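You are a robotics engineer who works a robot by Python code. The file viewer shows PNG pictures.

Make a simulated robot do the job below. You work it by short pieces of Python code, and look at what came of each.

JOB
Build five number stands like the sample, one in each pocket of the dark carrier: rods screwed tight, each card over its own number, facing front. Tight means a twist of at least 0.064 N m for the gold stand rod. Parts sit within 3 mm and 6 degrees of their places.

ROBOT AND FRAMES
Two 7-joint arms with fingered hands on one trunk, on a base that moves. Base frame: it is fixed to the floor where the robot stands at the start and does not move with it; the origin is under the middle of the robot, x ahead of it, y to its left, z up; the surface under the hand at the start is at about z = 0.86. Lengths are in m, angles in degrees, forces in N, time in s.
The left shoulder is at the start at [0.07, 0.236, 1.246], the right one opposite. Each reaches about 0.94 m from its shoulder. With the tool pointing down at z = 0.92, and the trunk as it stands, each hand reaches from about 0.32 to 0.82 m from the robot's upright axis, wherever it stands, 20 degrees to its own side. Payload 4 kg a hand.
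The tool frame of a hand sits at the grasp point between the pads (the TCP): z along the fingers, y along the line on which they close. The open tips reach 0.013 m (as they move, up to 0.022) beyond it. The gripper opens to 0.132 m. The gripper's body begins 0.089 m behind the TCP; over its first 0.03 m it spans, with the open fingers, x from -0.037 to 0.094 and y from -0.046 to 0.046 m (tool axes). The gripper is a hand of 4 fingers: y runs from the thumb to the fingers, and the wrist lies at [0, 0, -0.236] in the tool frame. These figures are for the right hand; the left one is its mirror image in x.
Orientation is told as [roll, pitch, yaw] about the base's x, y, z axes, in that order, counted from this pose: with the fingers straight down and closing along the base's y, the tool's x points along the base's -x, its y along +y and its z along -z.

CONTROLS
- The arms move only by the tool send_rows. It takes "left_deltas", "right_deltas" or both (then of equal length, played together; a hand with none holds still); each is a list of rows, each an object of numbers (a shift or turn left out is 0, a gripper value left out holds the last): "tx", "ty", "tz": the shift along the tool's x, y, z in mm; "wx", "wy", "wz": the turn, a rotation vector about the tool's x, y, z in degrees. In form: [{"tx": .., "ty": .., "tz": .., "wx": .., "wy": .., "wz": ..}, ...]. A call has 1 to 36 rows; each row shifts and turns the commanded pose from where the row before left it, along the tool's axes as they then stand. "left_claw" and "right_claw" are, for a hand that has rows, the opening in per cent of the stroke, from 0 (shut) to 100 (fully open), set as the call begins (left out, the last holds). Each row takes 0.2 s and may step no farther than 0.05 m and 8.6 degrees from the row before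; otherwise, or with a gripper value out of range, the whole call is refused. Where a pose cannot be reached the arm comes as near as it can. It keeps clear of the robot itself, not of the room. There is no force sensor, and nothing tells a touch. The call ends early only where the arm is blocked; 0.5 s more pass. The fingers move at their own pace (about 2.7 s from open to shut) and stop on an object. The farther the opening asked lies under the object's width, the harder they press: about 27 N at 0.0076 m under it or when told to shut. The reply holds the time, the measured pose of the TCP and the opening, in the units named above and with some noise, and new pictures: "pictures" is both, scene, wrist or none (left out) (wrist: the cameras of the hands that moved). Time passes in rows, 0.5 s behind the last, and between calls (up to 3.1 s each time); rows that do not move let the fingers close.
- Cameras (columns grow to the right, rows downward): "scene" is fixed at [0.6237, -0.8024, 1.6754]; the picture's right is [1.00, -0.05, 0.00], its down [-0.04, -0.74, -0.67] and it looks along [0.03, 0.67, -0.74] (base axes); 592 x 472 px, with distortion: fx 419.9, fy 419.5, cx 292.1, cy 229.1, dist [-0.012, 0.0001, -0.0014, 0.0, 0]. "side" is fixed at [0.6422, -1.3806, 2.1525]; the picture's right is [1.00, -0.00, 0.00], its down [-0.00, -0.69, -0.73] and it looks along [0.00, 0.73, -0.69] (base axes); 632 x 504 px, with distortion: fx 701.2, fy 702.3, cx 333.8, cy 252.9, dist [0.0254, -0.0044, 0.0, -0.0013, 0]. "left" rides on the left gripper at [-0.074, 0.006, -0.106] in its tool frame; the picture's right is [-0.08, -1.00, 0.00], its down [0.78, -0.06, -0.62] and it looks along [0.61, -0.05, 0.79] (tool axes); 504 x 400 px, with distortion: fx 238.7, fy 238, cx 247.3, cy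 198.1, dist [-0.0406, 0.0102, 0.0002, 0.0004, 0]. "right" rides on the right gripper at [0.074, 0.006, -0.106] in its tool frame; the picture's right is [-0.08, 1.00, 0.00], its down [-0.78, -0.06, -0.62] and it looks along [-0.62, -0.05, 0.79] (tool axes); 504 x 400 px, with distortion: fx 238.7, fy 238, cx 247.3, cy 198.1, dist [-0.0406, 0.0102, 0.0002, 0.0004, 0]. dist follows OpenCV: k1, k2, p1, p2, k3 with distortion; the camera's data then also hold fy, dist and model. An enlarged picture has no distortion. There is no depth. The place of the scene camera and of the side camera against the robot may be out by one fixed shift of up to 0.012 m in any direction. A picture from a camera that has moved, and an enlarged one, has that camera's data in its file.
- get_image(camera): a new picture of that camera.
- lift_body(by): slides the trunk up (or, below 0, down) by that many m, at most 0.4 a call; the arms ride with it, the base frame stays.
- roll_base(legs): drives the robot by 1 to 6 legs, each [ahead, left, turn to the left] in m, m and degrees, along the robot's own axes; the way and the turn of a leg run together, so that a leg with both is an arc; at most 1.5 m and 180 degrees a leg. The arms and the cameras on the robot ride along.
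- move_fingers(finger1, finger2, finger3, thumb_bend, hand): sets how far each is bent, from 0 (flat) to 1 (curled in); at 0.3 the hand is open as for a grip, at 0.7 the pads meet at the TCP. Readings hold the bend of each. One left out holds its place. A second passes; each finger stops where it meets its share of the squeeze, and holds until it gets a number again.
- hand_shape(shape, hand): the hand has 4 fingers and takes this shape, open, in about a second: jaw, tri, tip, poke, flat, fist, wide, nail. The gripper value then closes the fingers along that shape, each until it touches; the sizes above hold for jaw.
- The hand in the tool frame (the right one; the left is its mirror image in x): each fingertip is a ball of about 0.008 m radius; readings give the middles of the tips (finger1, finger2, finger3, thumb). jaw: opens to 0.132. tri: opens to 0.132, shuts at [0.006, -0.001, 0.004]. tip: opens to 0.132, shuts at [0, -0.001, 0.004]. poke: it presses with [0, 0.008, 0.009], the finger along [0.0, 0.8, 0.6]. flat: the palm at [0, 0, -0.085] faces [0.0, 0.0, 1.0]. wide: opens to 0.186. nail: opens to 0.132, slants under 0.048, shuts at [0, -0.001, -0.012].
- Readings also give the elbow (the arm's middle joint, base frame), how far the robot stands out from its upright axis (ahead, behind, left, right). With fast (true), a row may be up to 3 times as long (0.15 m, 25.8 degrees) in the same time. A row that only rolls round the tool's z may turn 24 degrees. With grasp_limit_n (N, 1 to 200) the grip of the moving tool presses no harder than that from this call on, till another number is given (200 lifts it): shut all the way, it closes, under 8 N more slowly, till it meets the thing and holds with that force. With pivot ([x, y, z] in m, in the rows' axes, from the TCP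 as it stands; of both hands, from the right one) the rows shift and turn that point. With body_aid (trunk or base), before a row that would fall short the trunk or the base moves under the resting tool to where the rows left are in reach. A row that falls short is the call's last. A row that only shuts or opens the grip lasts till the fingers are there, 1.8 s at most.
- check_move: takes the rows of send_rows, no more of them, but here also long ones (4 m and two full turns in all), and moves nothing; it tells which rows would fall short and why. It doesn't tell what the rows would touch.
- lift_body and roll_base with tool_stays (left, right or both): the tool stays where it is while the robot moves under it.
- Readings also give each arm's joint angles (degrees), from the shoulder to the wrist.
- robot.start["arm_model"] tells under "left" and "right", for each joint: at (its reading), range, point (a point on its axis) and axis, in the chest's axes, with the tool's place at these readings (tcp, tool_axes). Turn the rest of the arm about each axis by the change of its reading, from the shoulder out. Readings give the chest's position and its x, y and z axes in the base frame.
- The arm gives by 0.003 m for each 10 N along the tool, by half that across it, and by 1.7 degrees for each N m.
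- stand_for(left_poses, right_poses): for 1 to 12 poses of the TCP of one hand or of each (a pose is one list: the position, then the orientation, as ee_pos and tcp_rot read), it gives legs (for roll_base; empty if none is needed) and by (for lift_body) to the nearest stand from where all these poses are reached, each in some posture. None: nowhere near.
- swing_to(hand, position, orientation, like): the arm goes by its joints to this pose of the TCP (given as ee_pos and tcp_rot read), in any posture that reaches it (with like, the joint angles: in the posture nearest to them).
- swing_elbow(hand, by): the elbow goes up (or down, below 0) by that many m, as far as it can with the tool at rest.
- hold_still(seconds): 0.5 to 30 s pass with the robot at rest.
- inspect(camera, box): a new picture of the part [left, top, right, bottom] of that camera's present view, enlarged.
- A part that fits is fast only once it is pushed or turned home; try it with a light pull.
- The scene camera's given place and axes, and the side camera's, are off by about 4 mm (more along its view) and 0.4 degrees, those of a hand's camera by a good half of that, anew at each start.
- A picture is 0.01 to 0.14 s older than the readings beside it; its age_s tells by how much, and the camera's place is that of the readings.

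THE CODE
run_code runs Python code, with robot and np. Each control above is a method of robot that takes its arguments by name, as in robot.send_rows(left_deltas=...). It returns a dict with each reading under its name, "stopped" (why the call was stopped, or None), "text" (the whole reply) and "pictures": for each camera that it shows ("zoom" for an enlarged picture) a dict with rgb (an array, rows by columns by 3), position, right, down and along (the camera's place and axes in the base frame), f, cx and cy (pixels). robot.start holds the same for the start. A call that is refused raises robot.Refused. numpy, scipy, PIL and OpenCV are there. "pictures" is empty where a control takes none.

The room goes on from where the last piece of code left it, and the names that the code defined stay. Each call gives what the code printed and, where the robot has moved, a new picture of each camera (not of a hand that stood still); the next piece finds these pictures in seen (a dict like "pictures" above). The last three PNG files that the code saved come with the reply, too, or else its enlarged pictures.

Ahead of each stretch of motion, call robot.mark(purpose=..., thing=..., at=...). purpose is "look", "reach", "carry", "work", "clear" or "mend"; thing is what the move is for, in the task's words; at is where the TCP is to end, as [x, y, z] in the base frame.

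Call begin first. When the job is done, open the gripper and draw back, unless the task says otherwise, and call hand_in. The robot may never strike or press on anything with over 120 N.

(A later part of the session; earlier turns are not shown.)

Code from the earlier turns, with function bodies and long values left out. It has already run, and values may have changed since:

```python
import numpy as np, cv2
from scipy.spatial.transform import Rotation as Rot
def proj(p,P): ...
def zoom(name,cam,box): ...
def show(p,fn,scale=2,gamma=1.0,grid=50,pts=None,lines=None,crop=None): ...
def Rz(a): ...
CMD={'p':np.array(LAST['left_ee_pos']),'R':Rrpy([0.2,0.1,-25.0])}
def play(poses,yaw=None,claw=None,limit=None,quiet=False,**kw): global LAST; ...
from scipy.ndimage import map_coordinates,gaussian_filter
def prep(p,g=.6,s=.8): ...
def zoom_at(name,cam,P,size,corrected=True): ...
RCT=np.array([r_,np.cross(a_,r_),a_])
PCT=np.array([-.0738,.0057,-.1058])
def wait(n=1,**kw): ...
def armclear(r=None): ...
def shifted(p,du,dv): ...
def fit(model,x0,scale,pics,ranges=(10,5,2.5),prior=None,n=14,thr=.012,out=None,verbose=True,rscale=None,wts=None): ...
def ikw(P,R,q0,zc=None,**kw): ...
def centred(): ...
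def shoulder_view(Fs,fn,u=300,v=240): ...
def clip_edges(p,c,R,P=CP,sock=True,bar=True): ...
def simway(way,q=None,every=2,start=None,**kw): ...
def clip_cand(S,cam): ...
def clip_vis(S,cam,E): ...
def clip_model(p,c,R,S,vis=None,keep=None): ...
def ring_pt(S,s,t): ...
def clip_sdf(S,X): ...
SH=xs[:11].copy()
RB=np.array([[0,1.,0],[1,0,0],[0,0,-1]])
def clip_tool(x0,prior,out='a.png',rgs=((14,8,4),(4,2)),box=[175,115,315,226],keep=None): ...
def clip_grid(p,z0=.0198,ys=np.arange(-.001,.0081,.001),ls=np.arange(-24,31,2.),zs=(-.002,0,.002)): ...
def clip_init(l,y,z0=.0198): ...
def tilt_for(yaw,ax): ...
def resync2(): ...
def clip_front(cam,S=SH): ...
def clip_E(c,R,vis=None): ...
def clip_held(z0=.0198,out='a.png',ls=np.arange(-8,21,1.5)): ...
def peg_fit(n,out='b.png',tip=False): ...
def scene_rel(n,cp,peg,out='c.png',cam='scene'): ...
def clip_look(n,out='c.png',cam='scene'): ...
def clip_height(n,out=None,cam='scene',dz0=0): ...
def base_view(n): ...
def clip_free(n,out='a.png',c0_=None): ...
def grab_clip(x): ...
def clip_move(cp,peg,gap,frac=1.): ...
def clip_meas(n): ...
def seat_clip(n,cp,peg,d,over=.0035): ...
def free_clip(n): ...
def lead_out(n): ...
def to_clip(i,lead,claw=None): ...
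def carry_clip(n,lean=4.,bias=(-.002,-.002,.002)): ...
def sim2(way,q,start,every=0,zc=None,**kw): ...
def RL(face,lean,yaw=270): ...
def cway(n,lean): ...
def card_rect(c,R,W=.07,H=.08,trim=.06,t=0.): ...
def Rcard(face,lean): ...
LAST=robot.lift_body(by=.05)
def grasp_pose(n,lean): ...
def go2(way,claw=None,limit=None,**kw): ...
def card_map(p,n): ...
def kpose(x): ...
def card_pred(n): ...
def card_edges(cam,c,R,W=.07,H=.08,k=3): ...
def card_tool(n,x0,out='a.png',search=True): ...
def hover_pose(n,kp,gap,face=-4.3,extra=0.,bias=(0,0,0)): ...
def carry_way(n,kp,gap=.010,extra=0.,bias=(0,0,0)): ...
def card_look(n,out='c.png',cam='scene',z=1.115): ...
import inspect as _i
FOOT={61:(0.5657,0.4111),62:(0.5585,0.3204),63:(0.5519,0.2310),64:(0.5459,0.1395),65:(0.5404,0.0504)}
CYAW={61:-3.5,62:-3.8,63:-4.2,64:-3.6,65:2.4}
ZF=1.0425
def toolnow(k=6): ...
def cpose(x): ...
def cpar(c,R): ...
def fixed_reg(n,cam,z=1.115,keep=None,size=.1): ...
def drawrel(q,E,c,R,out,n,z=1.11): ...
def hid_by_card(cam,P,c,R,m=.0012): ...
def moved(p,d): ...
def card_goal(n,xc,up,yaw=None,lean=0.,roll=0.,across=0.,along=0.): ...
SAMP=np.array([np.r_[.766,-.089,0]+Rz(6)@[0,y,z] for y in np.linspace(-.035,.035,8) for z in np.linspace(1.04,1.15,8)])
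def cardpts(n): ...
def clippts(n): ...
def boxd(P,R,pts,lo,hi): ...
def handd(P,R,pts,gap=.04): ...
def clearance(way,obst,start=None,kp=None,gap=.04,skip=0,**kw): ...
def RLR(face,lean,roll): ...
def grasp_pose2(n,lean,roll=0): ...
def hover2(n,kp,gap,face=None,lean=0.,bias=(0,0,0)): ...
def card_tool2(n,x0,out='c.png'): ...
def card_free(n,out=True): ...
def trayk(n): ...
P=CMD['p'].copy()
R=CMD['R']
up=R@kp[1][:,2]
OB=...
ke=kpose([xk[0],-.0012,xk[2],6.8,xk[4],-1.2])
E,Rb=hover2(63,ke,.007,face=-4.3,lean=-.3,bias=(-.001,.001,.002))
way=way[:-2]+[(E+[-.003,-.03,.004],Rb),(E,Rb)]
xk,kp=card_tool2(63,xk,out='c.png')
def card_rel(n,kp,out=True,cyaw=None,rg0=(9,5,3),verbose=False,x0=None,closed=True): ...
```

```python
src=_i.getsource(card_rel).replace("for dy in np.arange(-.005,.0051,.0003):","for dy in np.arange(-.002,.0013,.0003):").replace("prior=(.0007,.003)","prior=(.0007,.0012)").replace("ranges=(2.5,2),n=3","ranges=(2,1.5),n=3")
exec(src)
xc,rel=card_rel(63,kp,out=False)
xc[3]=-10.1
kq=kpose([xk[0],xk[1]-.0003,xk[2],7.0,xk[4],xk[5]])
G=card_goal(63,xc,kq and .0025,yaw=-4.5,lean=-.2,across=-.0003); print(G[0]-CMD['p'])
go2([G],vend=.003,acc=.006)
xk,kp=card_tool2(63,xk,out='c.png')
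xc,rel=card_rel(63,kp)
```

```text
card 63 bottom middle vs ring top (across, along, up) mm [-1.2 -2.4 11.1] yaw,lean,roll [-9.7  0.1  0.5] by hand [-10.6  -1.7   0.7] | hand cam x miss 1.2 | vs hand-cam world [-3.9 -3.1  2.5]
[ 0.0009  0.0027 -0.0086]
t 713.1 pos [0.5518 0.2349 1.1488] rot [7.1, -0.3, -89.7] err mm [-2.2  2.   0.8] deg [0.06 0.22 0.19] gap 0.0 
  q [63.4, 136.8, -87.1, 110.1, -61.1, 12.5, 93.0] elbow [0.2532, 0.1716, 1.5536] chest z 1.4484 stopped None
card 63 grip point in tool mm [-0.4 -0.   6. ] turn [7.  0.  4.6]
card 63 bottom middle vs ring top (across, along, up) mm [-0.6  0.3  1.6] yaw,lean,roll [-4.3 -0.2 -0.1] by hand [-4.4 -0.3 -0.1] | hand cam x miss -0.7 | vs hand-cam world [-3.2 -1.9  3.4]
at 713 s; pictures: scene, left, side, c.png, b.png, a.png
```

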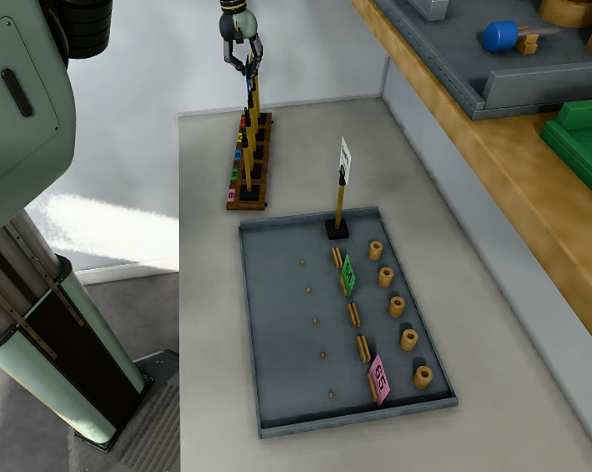

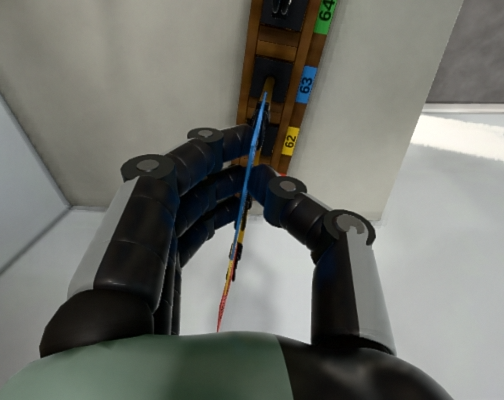

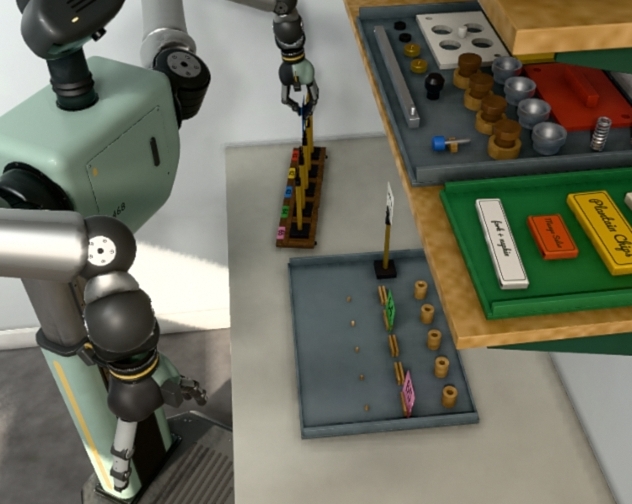

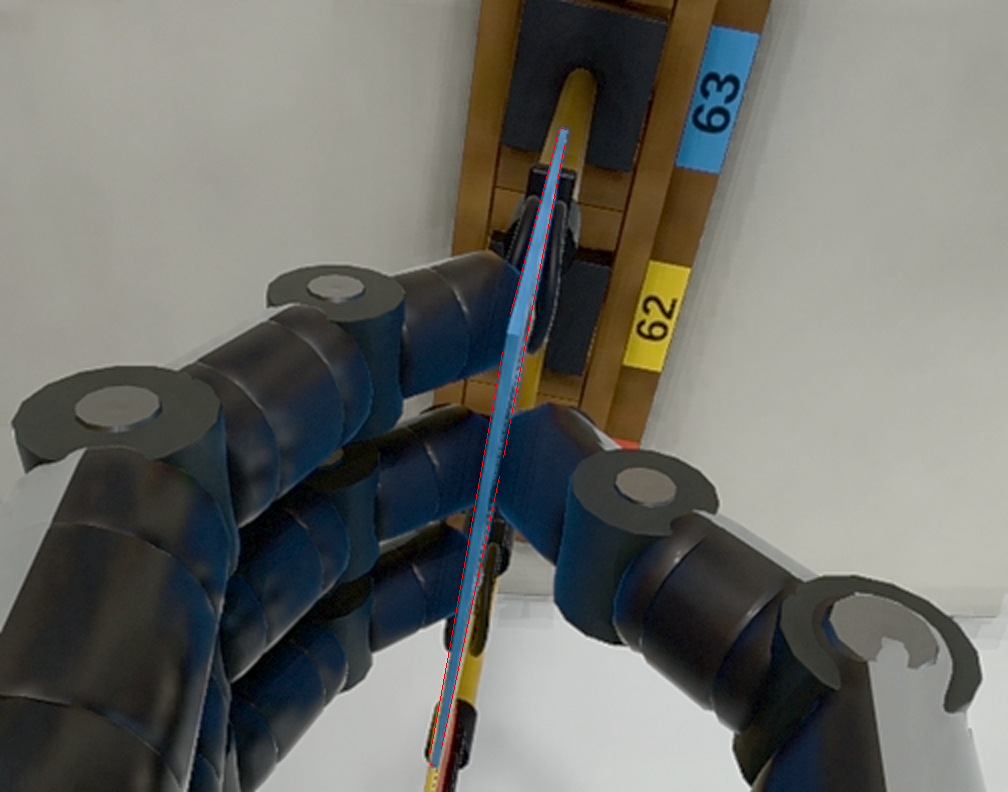

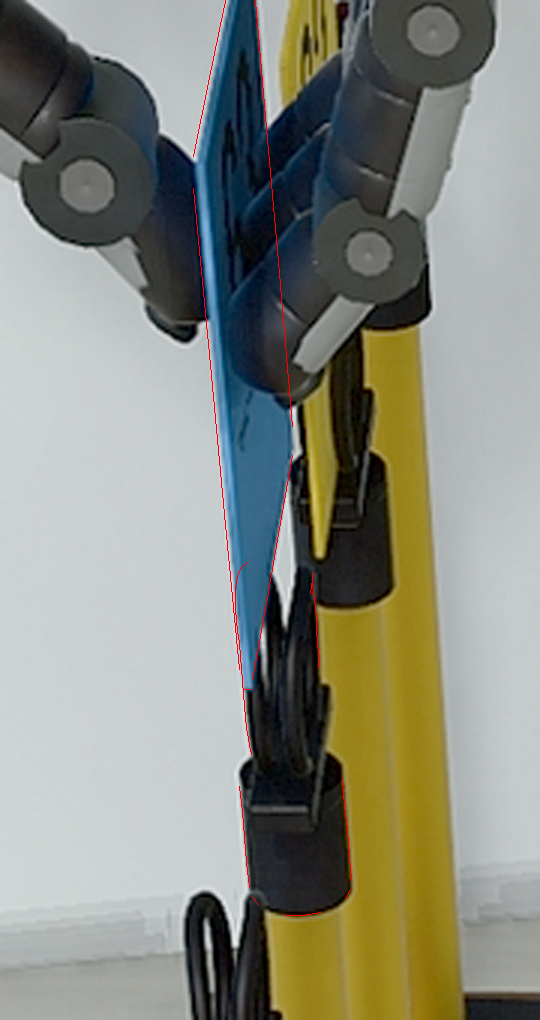

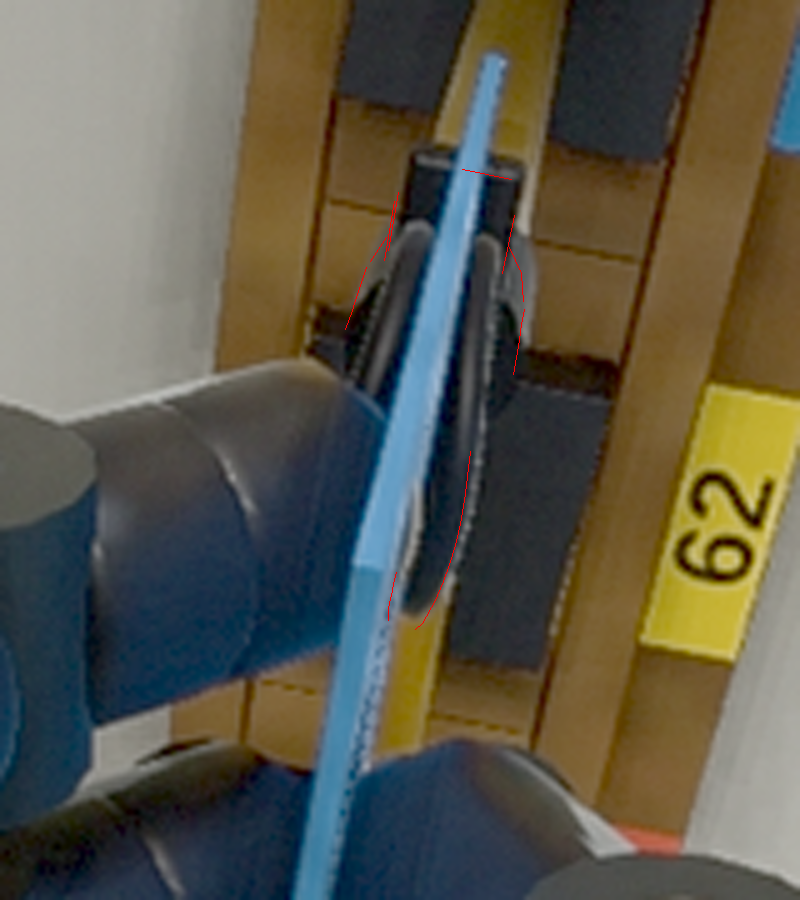

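```python
def warm(p):
    a=cv2.GaussianBlur(p['rgb'].astype(np.float32),(0,0),.5); w=np.clip((a[...,0]**.5-a[...,2]**.5-.6)/3.,0,1); q=dict(p); q['rgb']=np.repeat((w*200+30)[...,None],3,2).astype(np.uint8); return q
def clip_hand(n,x,kp,out='a.png',cyaw=None,closed=True):
    """slide of the card along the fixed cameras' line of sight, from the clip's outline in the hand picture"""
    S0=np.r_[FOOT[n],ZF]; Rk=Rz(CYAW[n] if cyaw is None else cyaw); pc,Rc=toolnow(); c,R=cpose(x)
    ph=dict(zoom('lk','left',[170,50,340,185])); ph['position']=c-Rc@kp[0]+Rc@PCT; ph['right'],ph['down'],ph['along']=(Rc@RCT.T).T; pw=warm(ph)
    def keep(e):
        Pm=S0+Rk@(e[0]+e[1])/2
        if hid_by_card(ph['position'],Pm,c,R): return False
        v=proj(ph,Pm)[0,1]; side=(R.T@(Pm-c))[0]
        return not closed or v<(215 if side>0 else 325)
    vis=clip_model(ph,S0,Rk,SH,keep=keep); el=c-np.array([.63,-.98,1.82]); el=el/el[1]
    def m3(y,k,p0=pw):
        p=moved(p0,el*y[1]+[y[0],0,0]); return p,clip_model(p,S0,Rk,SH,vis)
    y=fit(m3,[0,0],[.001,.001],[pw],ranges=(7,4,3),n=3,prior=(.002,.01),thr=.02,verbose=True)
    x=x.copy(); x[:3]+=el*y[1]; rel=Rk.T@(x[:3]-S0-[0,0,.053]); print('  by colour: rel',(rel*1000).round(1),'x miss',round(y[0]*1000,1),'slide',round(y[1]*1000,1))
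    if out:
        p3,E3=m3(y,0,ph); u,w=proj(p3,S0+[0,0,.035])[0].astype(int); cr=(max(u-90,0),max(w-110,0),u+90,w+110)
        show(p3,out,scale=4,gamma=.5,grid=0,crop=cr,lines=[np.array(e[:2]) for e in E3]); show(m3(y,0)[0],'c.png',scale=4,grid=0,crop=cr,lines=[np.array(e[:2]) for e in E3])
    return x,rel
xc2,rel2=clip_hand(63,xc,kp)
```

```text
fit: n [(52, 99)] median px [np.float64(0.27)]
  by colour: rel [-1.   3.1 -0.2] x miss 0.4 slide 2.9
at 713 s; pictures: a.png, c.png
```

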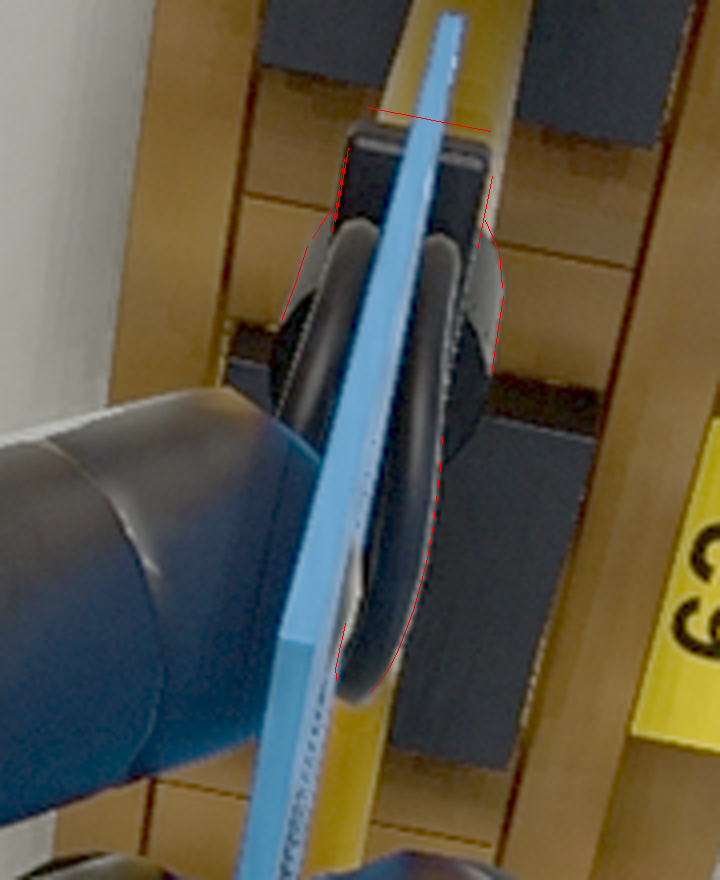

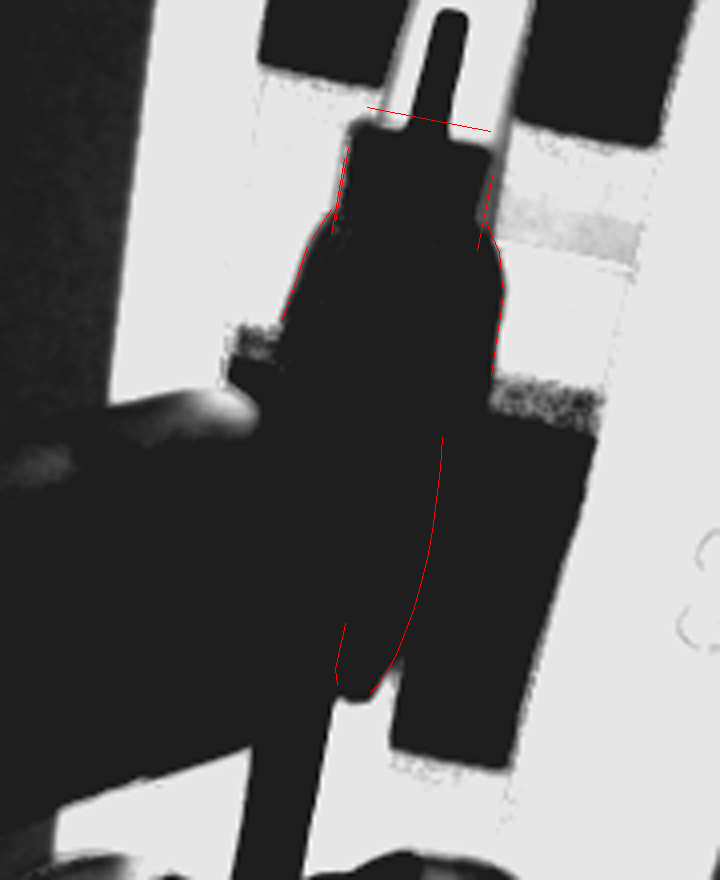

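```python
P=CMD['p'].copy(); R=CMD['R']; d=Rz(CYAW[63])@[.0006,-.0024,0]
G=(P+d+[0,0,-(.0278+.0002+.0022)],R)
robot.mark(purpose='work',thing='card 63 into its clip',at=[float(v) for v in G[0]])
go2([(P+d*[1,.6,0]+[0,0,-.003],R),(P+d+[0,0,-.010],R),G],vmax=.007,vend=.002,acc=.002,blend=.003)
xk,kp=card_tool2(63,xk,out=None)
xc,rel=card_rel(63,kp); xc2,rel2=clip_hand(63,xc,kp)
```

```text
t 714.9 pos [0.5529 0.2314 1.1204] rot [7.2, -0.3, -89.7] err mm [-1.5  0.9  2.6] deg [0.06 0.12 0.19] gap 0.0 
  q [64.9, 135.0, -91.9, 109.7, -57.8, 9.8, 93.1] elbow [0.2562, 0.1757, 1.5417] chest z 1.449 stopped None
card 63 grip point in tool mm [-0.5  0.   5.6] turn [ 6.4 -0.   4.6]
card 63 bottom middle vs ring top (across, along, up) mm [ -0.4   1.6 -29.1] yaw,lean,roll [-4.1 -0.7  0.2] by hand [-4.4 -0.9  0. ] | hand cam x miss -1.2 | vs hand-cam world [-2.5  1.5  0.5]
  fit: n [(17, 45)] median px [np.float64(0.81)]
  by colour: rel [ -0.1  -0.6 -27.8] x miss 0.9 slide -2.1
at 715 s; pictures: scene, left, side, b.png, a.png, c.png
```

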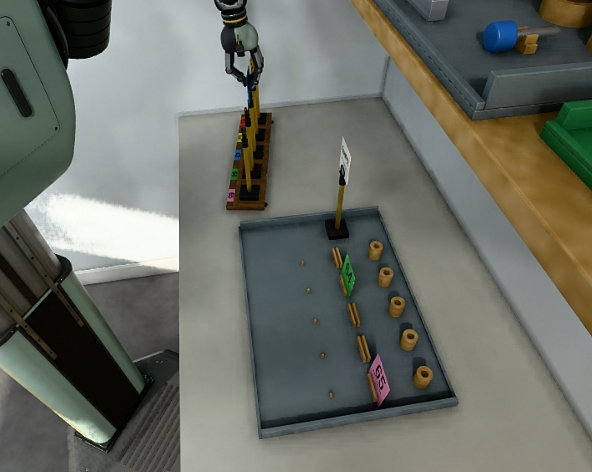

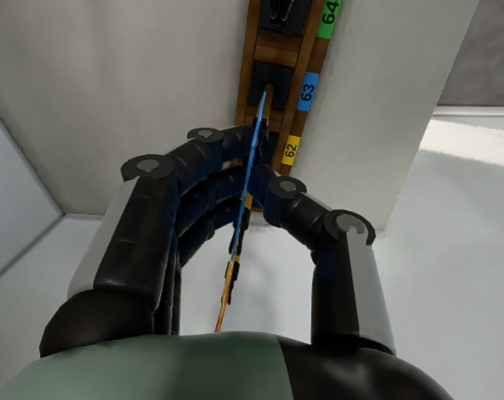

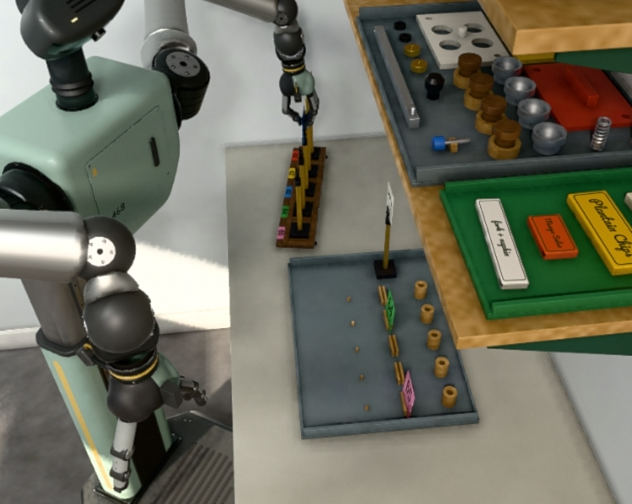

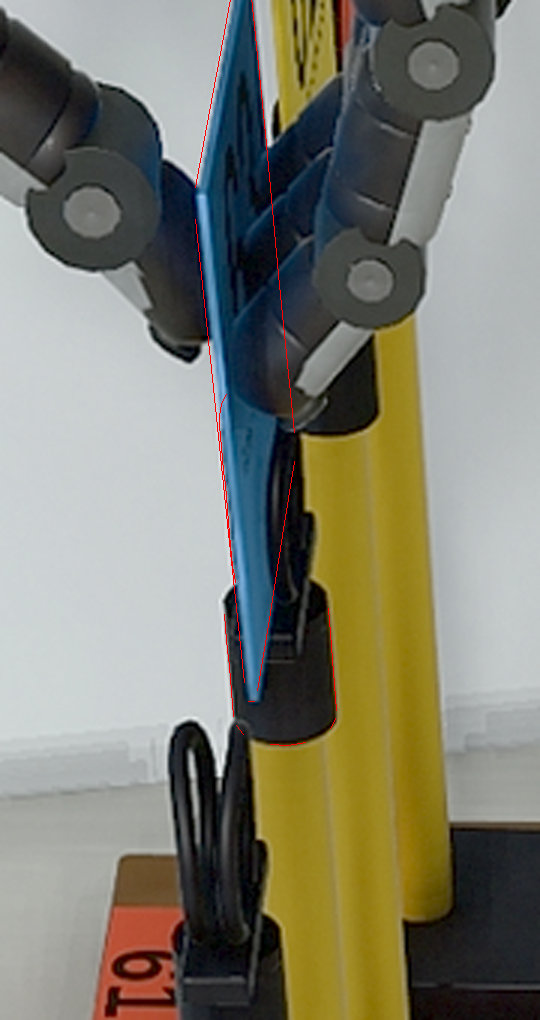

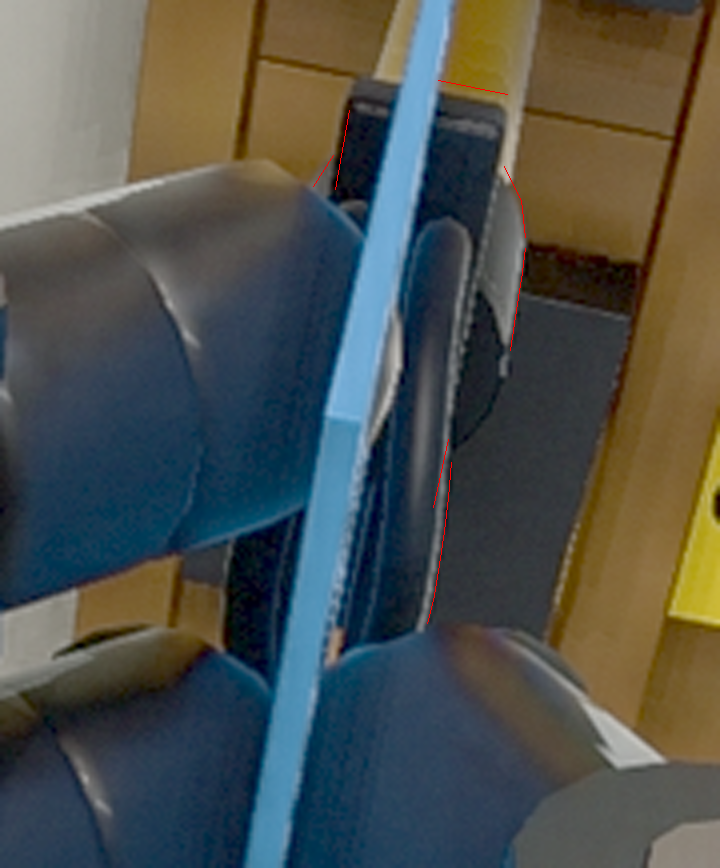

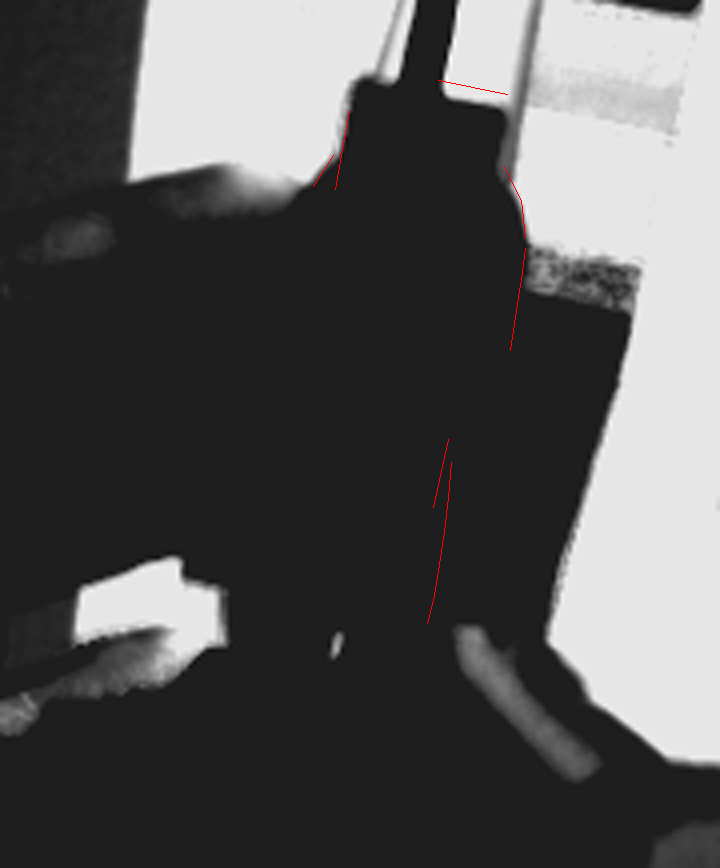

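```python
robot.mark(purpose='clear',thing='card 63',at=[float(v) for v in CMD['p']])
wait(1,claw=32)
def card_free(n,out=True):
    pc,Rc=toolnow(); Rk=Rz(CYAW[n]); c=np.r_[FOOT[n],ZF+.0248]+[.002,0,-.001]
    x0=np.r_[Rc.T@(c+[0,0,.05]-pc),np.degrees(Rot.from_matrix(Rc.T@Rk@RB.T).as_rotvec())]
    x,k=card_tool2(n,x0,out=None); xc,rel=card_rel(n,k,out=out,closed=False); return clip_hand(n,xc,k,closed=False)
xc,rel=card_free(63)
P=CMD['p'].copy(); R=CMD['R']
g,Rg=grasp_pose2(64,5,0); g=g-[.0005,.002,0]
way=[(P+[-.005,-.075,.026],R),([.546,.07,1.149],RL(-6,5)),([.582,-.03,1.128],RL(-14,2)),([.64,-.15,1.045],RLR(-22,1,-2)),(g+[-.012,.006,.082],RLR(0,5,0)),(g+[.002,0,.04],Rg),(g,Rg)]
print(sim2(way,LAST['left_joint angles'],None,every=4))
clearance(way,{'sample':SAMP,'c65':clippts(65),'c64':clippts(64)})
```

```text
t 716.7 pos [0.5534 0.2332 1.1195] rot [7.1, -0.3, -89.7] err mm [-1.   2.7  1.7] deg [0.06 0.22 0.19] gap 0.0423 
  q [64.9, 134.9, -92.1, 109.7, -57.7, 9.7, 93.1] elbow [0.253, 0.1768, 1.5395] chest z 1.4485 stopped None
card 63 grip point in tool mm [-0.9 -0.6  3.3] turn [6.2 0.2 4.4]
card 63 bottom middle vs ring top (across, along, up) mm [  0.3  -0.6 -27.6] yaw,lean,roll [-4.5 -1.3  0.4] by hand [-4.1 -1.   0.2] | hand cam x miss -0.7 | vs hand-cam world [-1.4 -0.9  1.7]
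  fit: n [(75, 147)] median px [np.float64(0.55)]
  by colour: rel [  0.3  -0.9 -27.3] x miss -0.6 slide -0.4
   [0.554 0.219 1.122] elbow [0.26 0.18 1.54] 0.148 [ 65. 135. -92. 112. -58.   8.  95.] 0.0
   [0.548 0.086 1.147] elbow [0.27 0.18 1.55] 0.149 [ 64. 134. -81. 135. -65.   3. 115.] 0.0
   [ 0.594 -0.056  1.11 ] elbow [0.44 0.18 1.49] 0.116 [ 58. 104. -70. 139. -76.  -5. 136.] 0.0
   [ 0.664 -0.172  1.036] elbow [0.56 0.1  1.39] 0.144 [ 56.  74. -71. 122. -80. -15. 142.] 0.0
   [ 0.764 -0.26   0.97 ] elbow [ 0.62 -0.01  1.33] 0.18 [ 58.  51. -74.  93. -79. -24. 155.] 0.0
   [ 0.765 -0.261  0.921] elbow [ 0.62 -0.02  1.31] 0.199 [ 54.  49. -76.  86. -72. -26. 152.] 0.0
(array([ 54.0648,  48.7393, -75.5846,  86.298 , -72.0035, -26.1977, 151.5874]), (np.float64(0.116), array([ 0.59, -0.06,  1.11])), np.float64(0.0), 20)
   sample (50, array([ 0.69, -0.2 ,  1.03]))
   c65 (21, array([ 0.58, -0.02,  1.13]))
   c64 (19, array([0.55, 0.2 , 1.13]))
at 717 s; pictures: scene, left, side, b.png, a.png, c.png
```

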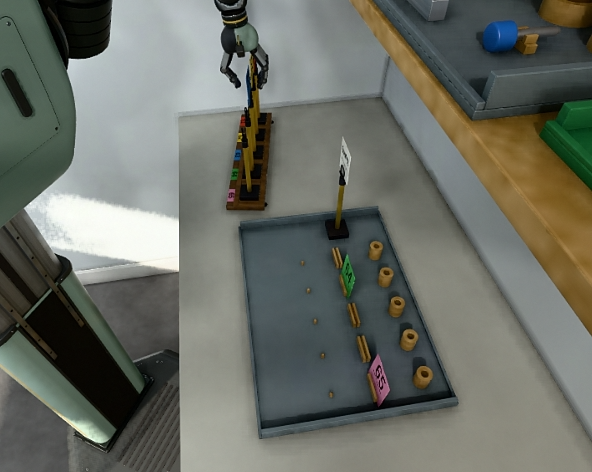

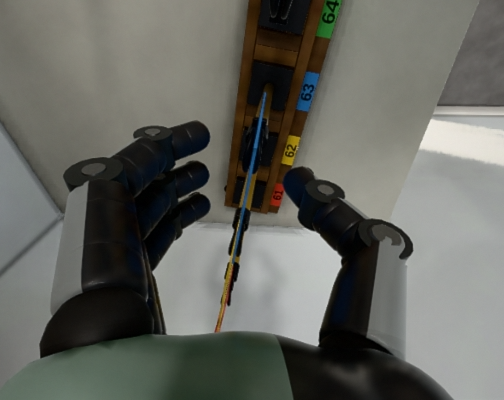

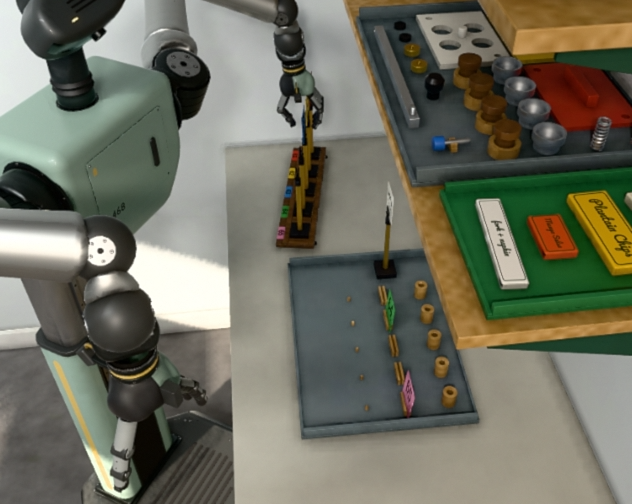

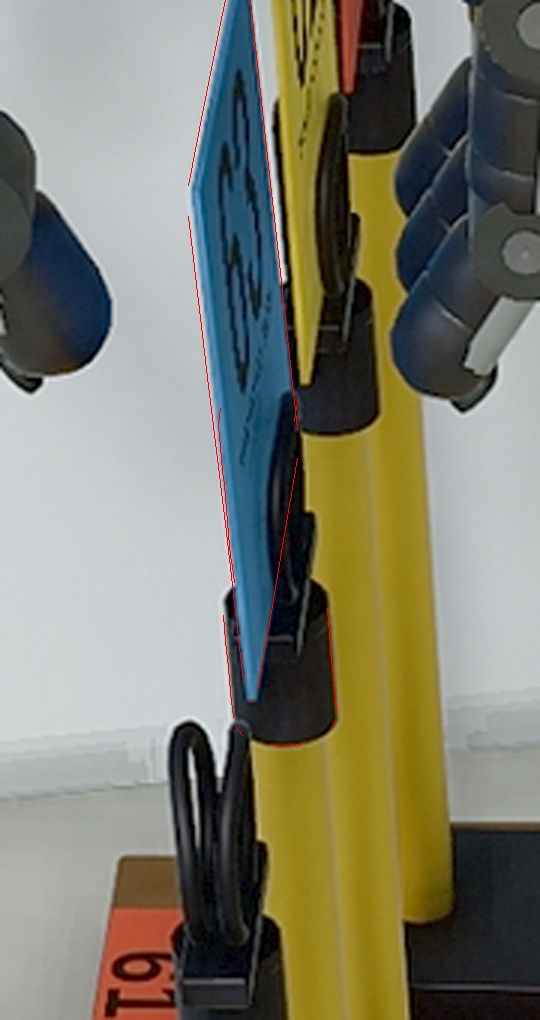

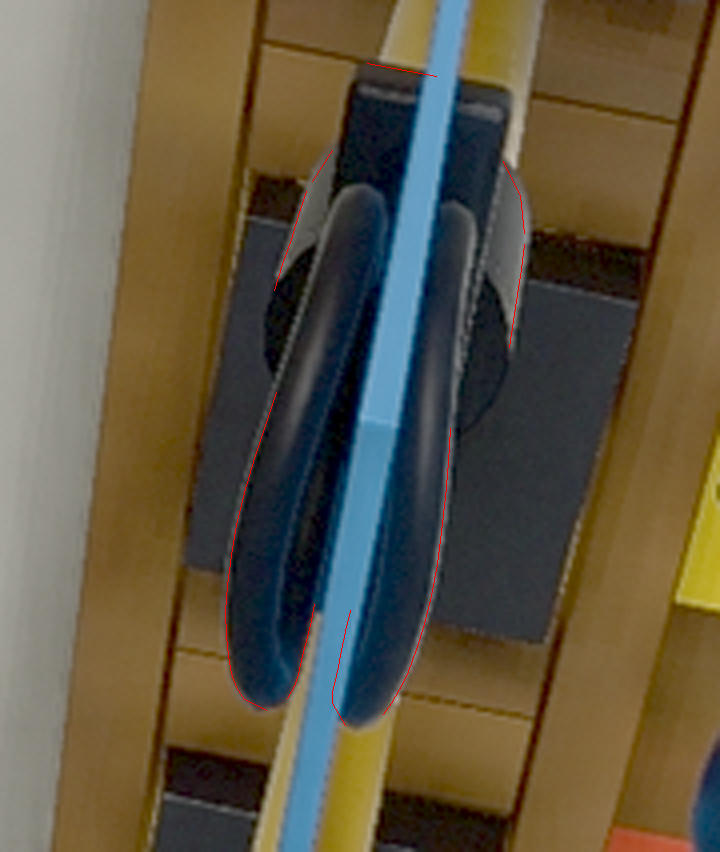

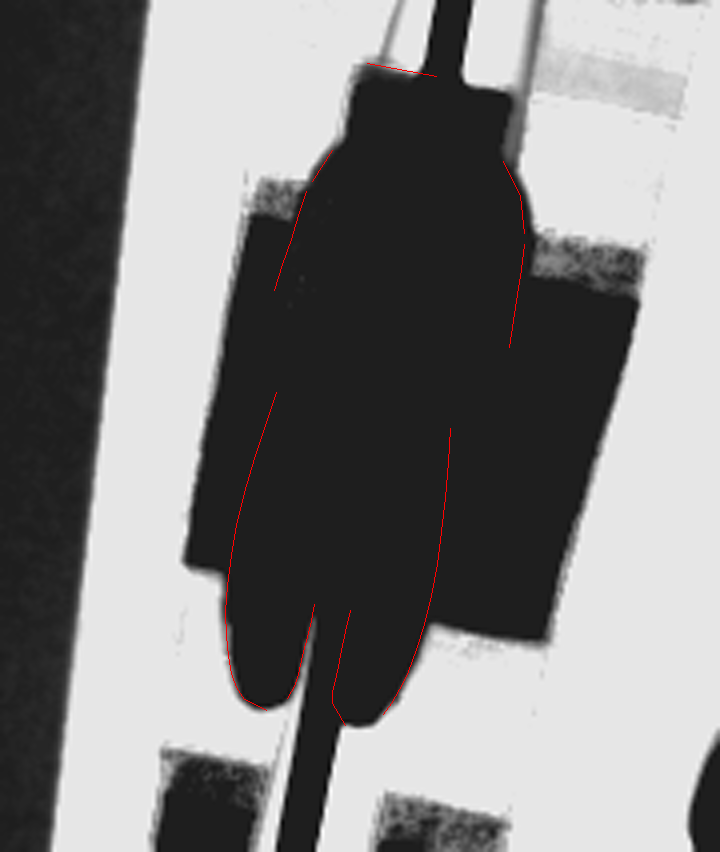

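```python
robot.mark(purpose='reach',thing='card 64',at=[float(v) for v in g])
go2(way); armclear()
x0=card_pred(64); print('pred',(x0[:3]*1000).round(1),x0[3:].round(1))
xk,kp=card_tool2(64,x0)
```

```text
t 721.9 pos [ 0.7634 -0.2581  0.9209] rot [5.0, 0.4, -84.0] err mm [-1.9  3.2  0.3] deg [ 0.4   0.04 -0.  ] gap 0.0428 
  q [61.1, 50.3, -86.7, 88.7, -67.9, -22.4, 155.1] elbow [0.6237, -0.0212, 1.3331] chest z 1.4519 stopped None
  elbow [ 0.627 -0.018  1.334] j5 [ 0.76  -0.245  1.233] axis to shelf 0.175
pred [-0.9  5.1  6.3] [10.5 -0.4  0.1]
card 64 grip point in tool mm [-0.4  5.2  5.7] turn [ 9.9 -0.6  0.4]
at 722 s; pictures: scene, left, side, c.png
```

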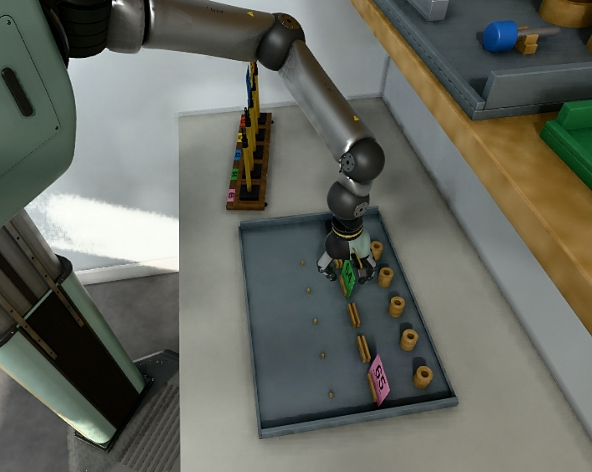

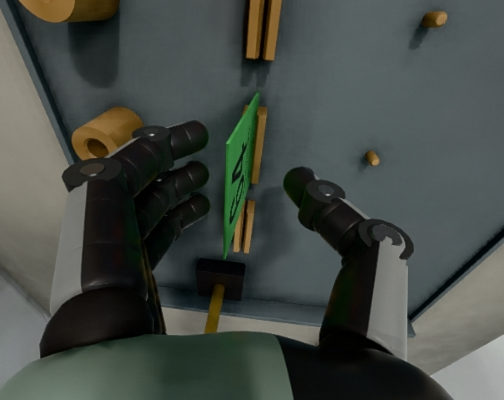

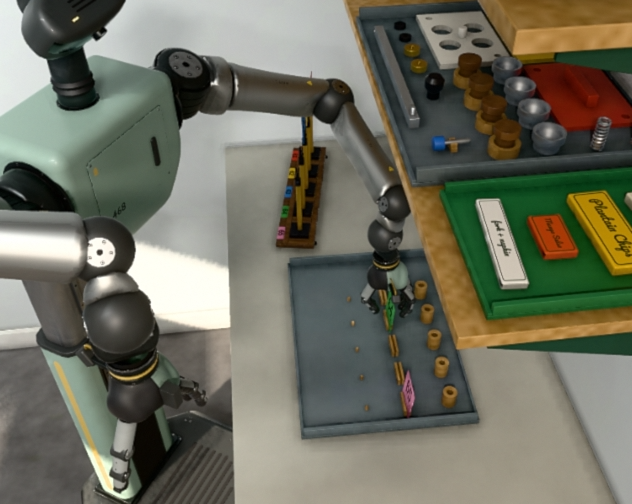

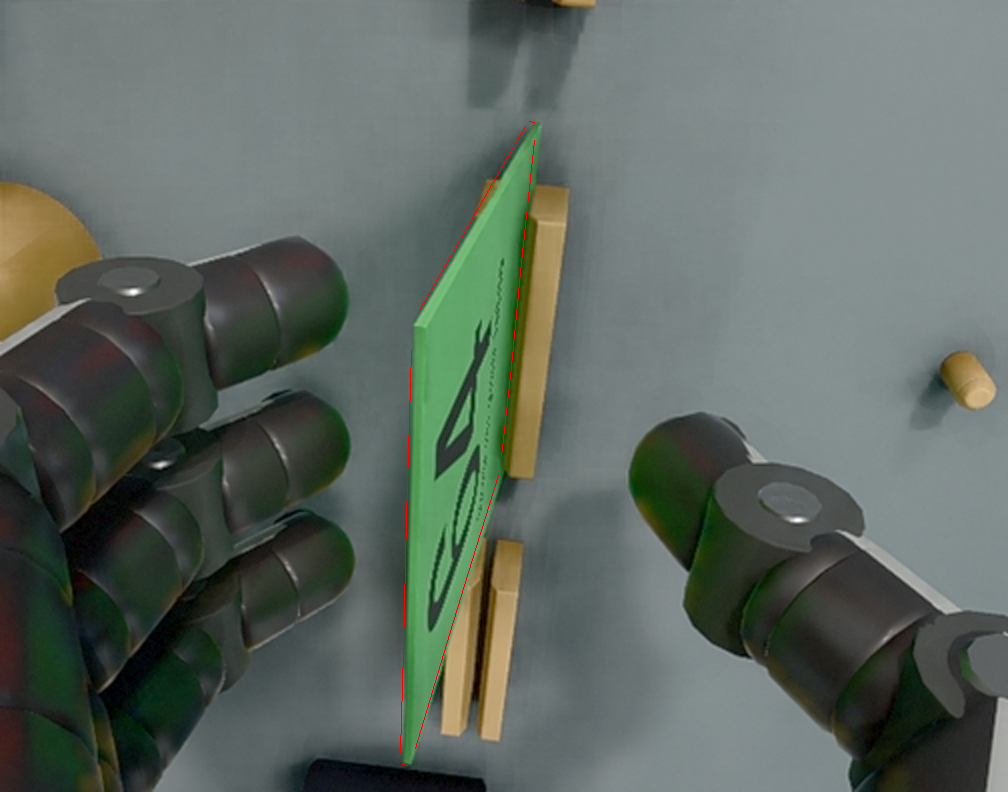

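```python
Pn=CMD['p']+CMD['R']@[0,.0025,0]; play([(Pn,CMD['R'])]*2,claw=0,limit=10)
xk,kp=card_tool2(64,[xk[0],-.001,xk[2]+.0003,6,xk[4],0])
P=CMD['p'].copy(); R=CMD['R']; up=R@kp[1][:,2]
ke=kpose([xk[0],-.0005,xk[2],7.,xk[4],0])
E,Rb=hover2(64,ke,.007,face=-4.3,lean=-.3,bias=(-.002,.001,.003)); print(E)
way=[(P+up*.045,R),(P+[-.065,.03,.066],RLR(-8,3,-1)),([.635,-.14,1.045],RLR(-22,1,-2)),([.590,-.035,1.14],RLR(-12,2,0)),([.544,.04,1.168],RLR(-5,5,0)),(E+[-.002,-.03,.004],Rb),(E,Rb)]
print(sim2(way,LAST['left_joint angles'],None,every=4))
OB={'sample':SAMP,'c65':clippts(65),'c64':clippts(64),'k63':cardpts(63)}
clearance(way,OB,kp=kp,gap=.002)
```

```text
t 722.8 pos [ 0.7664 -0.2583  0.9205] rot [5.0, 0.4, -84.0] err mm [-1.4  2.7 -0.3] deg [ 0.4   0.04 -0.  ] gap 0.0277 
  q [61.2, 50.1, -86.6, 88.1, -67.9, -22.2, 154.7] elbow [0.6238, -0.0214, 1.3339] chest z 1.4519 stopped None
card 64 grip point in tool mm [-0.7  2.2  6. ] turn [10.1 -0.6  0.9]
[0.5474 0.1392 1.1556]
   [ 0.769 -0.261  0.932] elbow [ 0.63 -0.02  1.34] 0.172 [ 62.  50. -86.  88. -69. -21. 155.] 0.0
   [ 0.686 -0.208  1.002] elbow [0.59 0.06 1.38] 0.141 [ 64.  67. -85. 114. -75. -18. 148.] 0.0
   [ 0.617 -0.099  1.083] elbow [0.49 0.16 1.45] 0.122 [ 68.  92. -81. 134. -78.  -9. 138.] 0.0
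   [0.558 0.017 1.159] elbow [0.32 0.2  1.5 ] 0.137 [ 74. 123. -76. 143. -80.   3. 129.] 0.0
   [0.547 0.134 1.156] elbow [0.23 0.18 1.51] 0.151 [ 77. 137. -84. 129. -74.   3. 104.] 0.0
   [0.547 0.139 1.156] elbow [0.23 0.18 1.51] 0.151 [ 76. 137. -84. 128. -74.   3. 103.] 0.0
(array([ 76.492 , 137.1134, -84.4493, 127.957 , -74.1459,   3.2463, 103.0046]), (np.float64(0.108), array([ 0.59, -0.04,  1.13])), np.float64(0.0), 18)
   sample (54, array([ 0.67, -0.18,  1.02]), 'card', 87, array([ 0.69, -0.21,  1.  ]))
   c65 (41, array([ 0.58, -0.01,  1.15]), 'card', 11, array([0.55, 0.09, 1.16]))
   c64 (43, array([0.55, 0.14, 1.16]), 'card', 4, array([0.55, 0.14, 1.16]))
   k63 (23, array([0.55, 0.14, 1.16]), 'card', 23, array([0.55, 0.14, 1.16]))
at 724 s; pictures: scene, left, side, c.png
```

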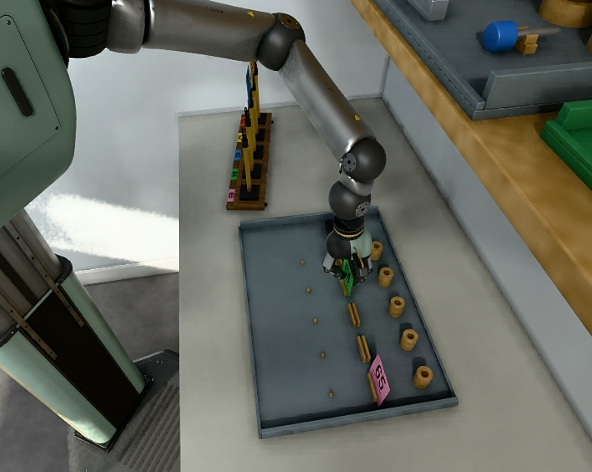

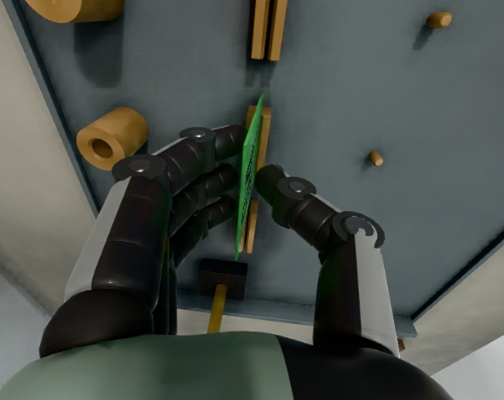

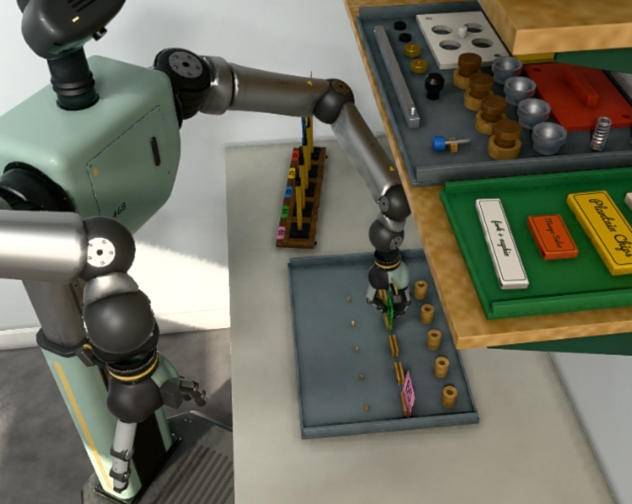

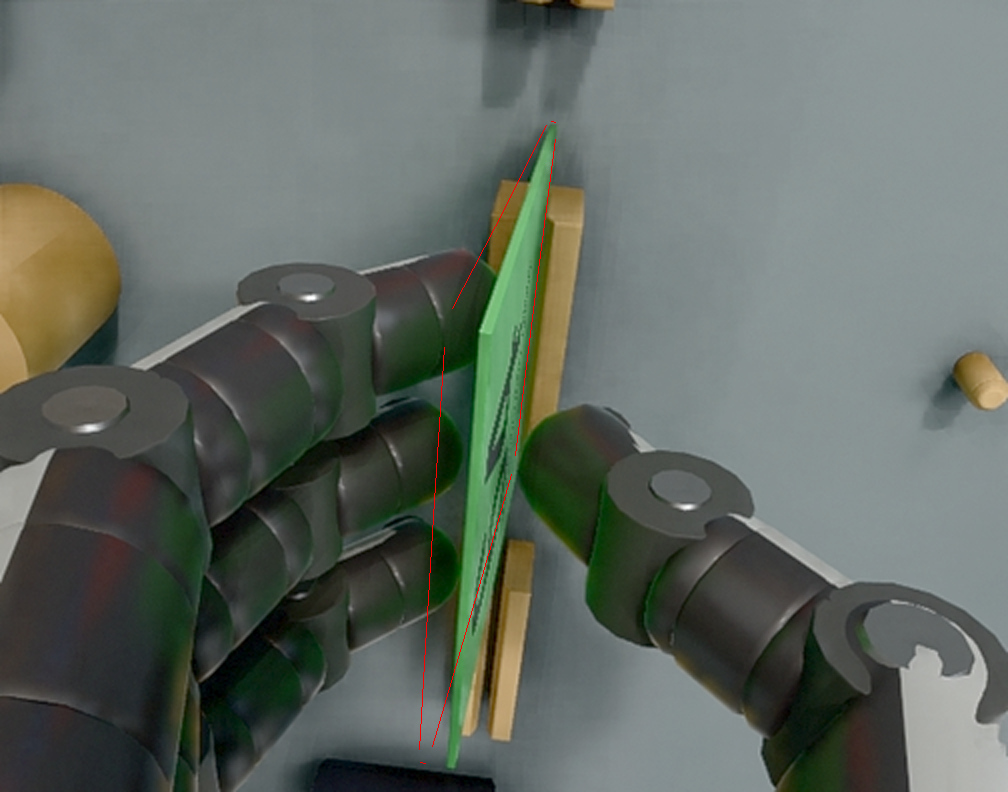

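```python
wait(1,claw=0,limit=10)
xk,kp=card_tool2(64,[xk[0],-.001,xk[2],6,xk[4],0])
```

```text
t 724.5 pos [ 0.7665 -0.2582  0.9205] rot [5.0, 0.4, -84.0] err mm [-1.3  2.8 -0.3] deg [ 0.4   0.04 -0.  ] gap 0.0 
  q [61.2, 50.1, -86.6, 88.1, -67.9, -22.2, 154.7] elbow [0.6238, -0.0214, 1.3339] chest z 1.4519 stopped None
card 64 grip point in tool mm [-0.8 -1.2  5.2] turn [ 5.6 -0.6  1.9]
at 724 s; pictures: scene, left, side, c.png
```

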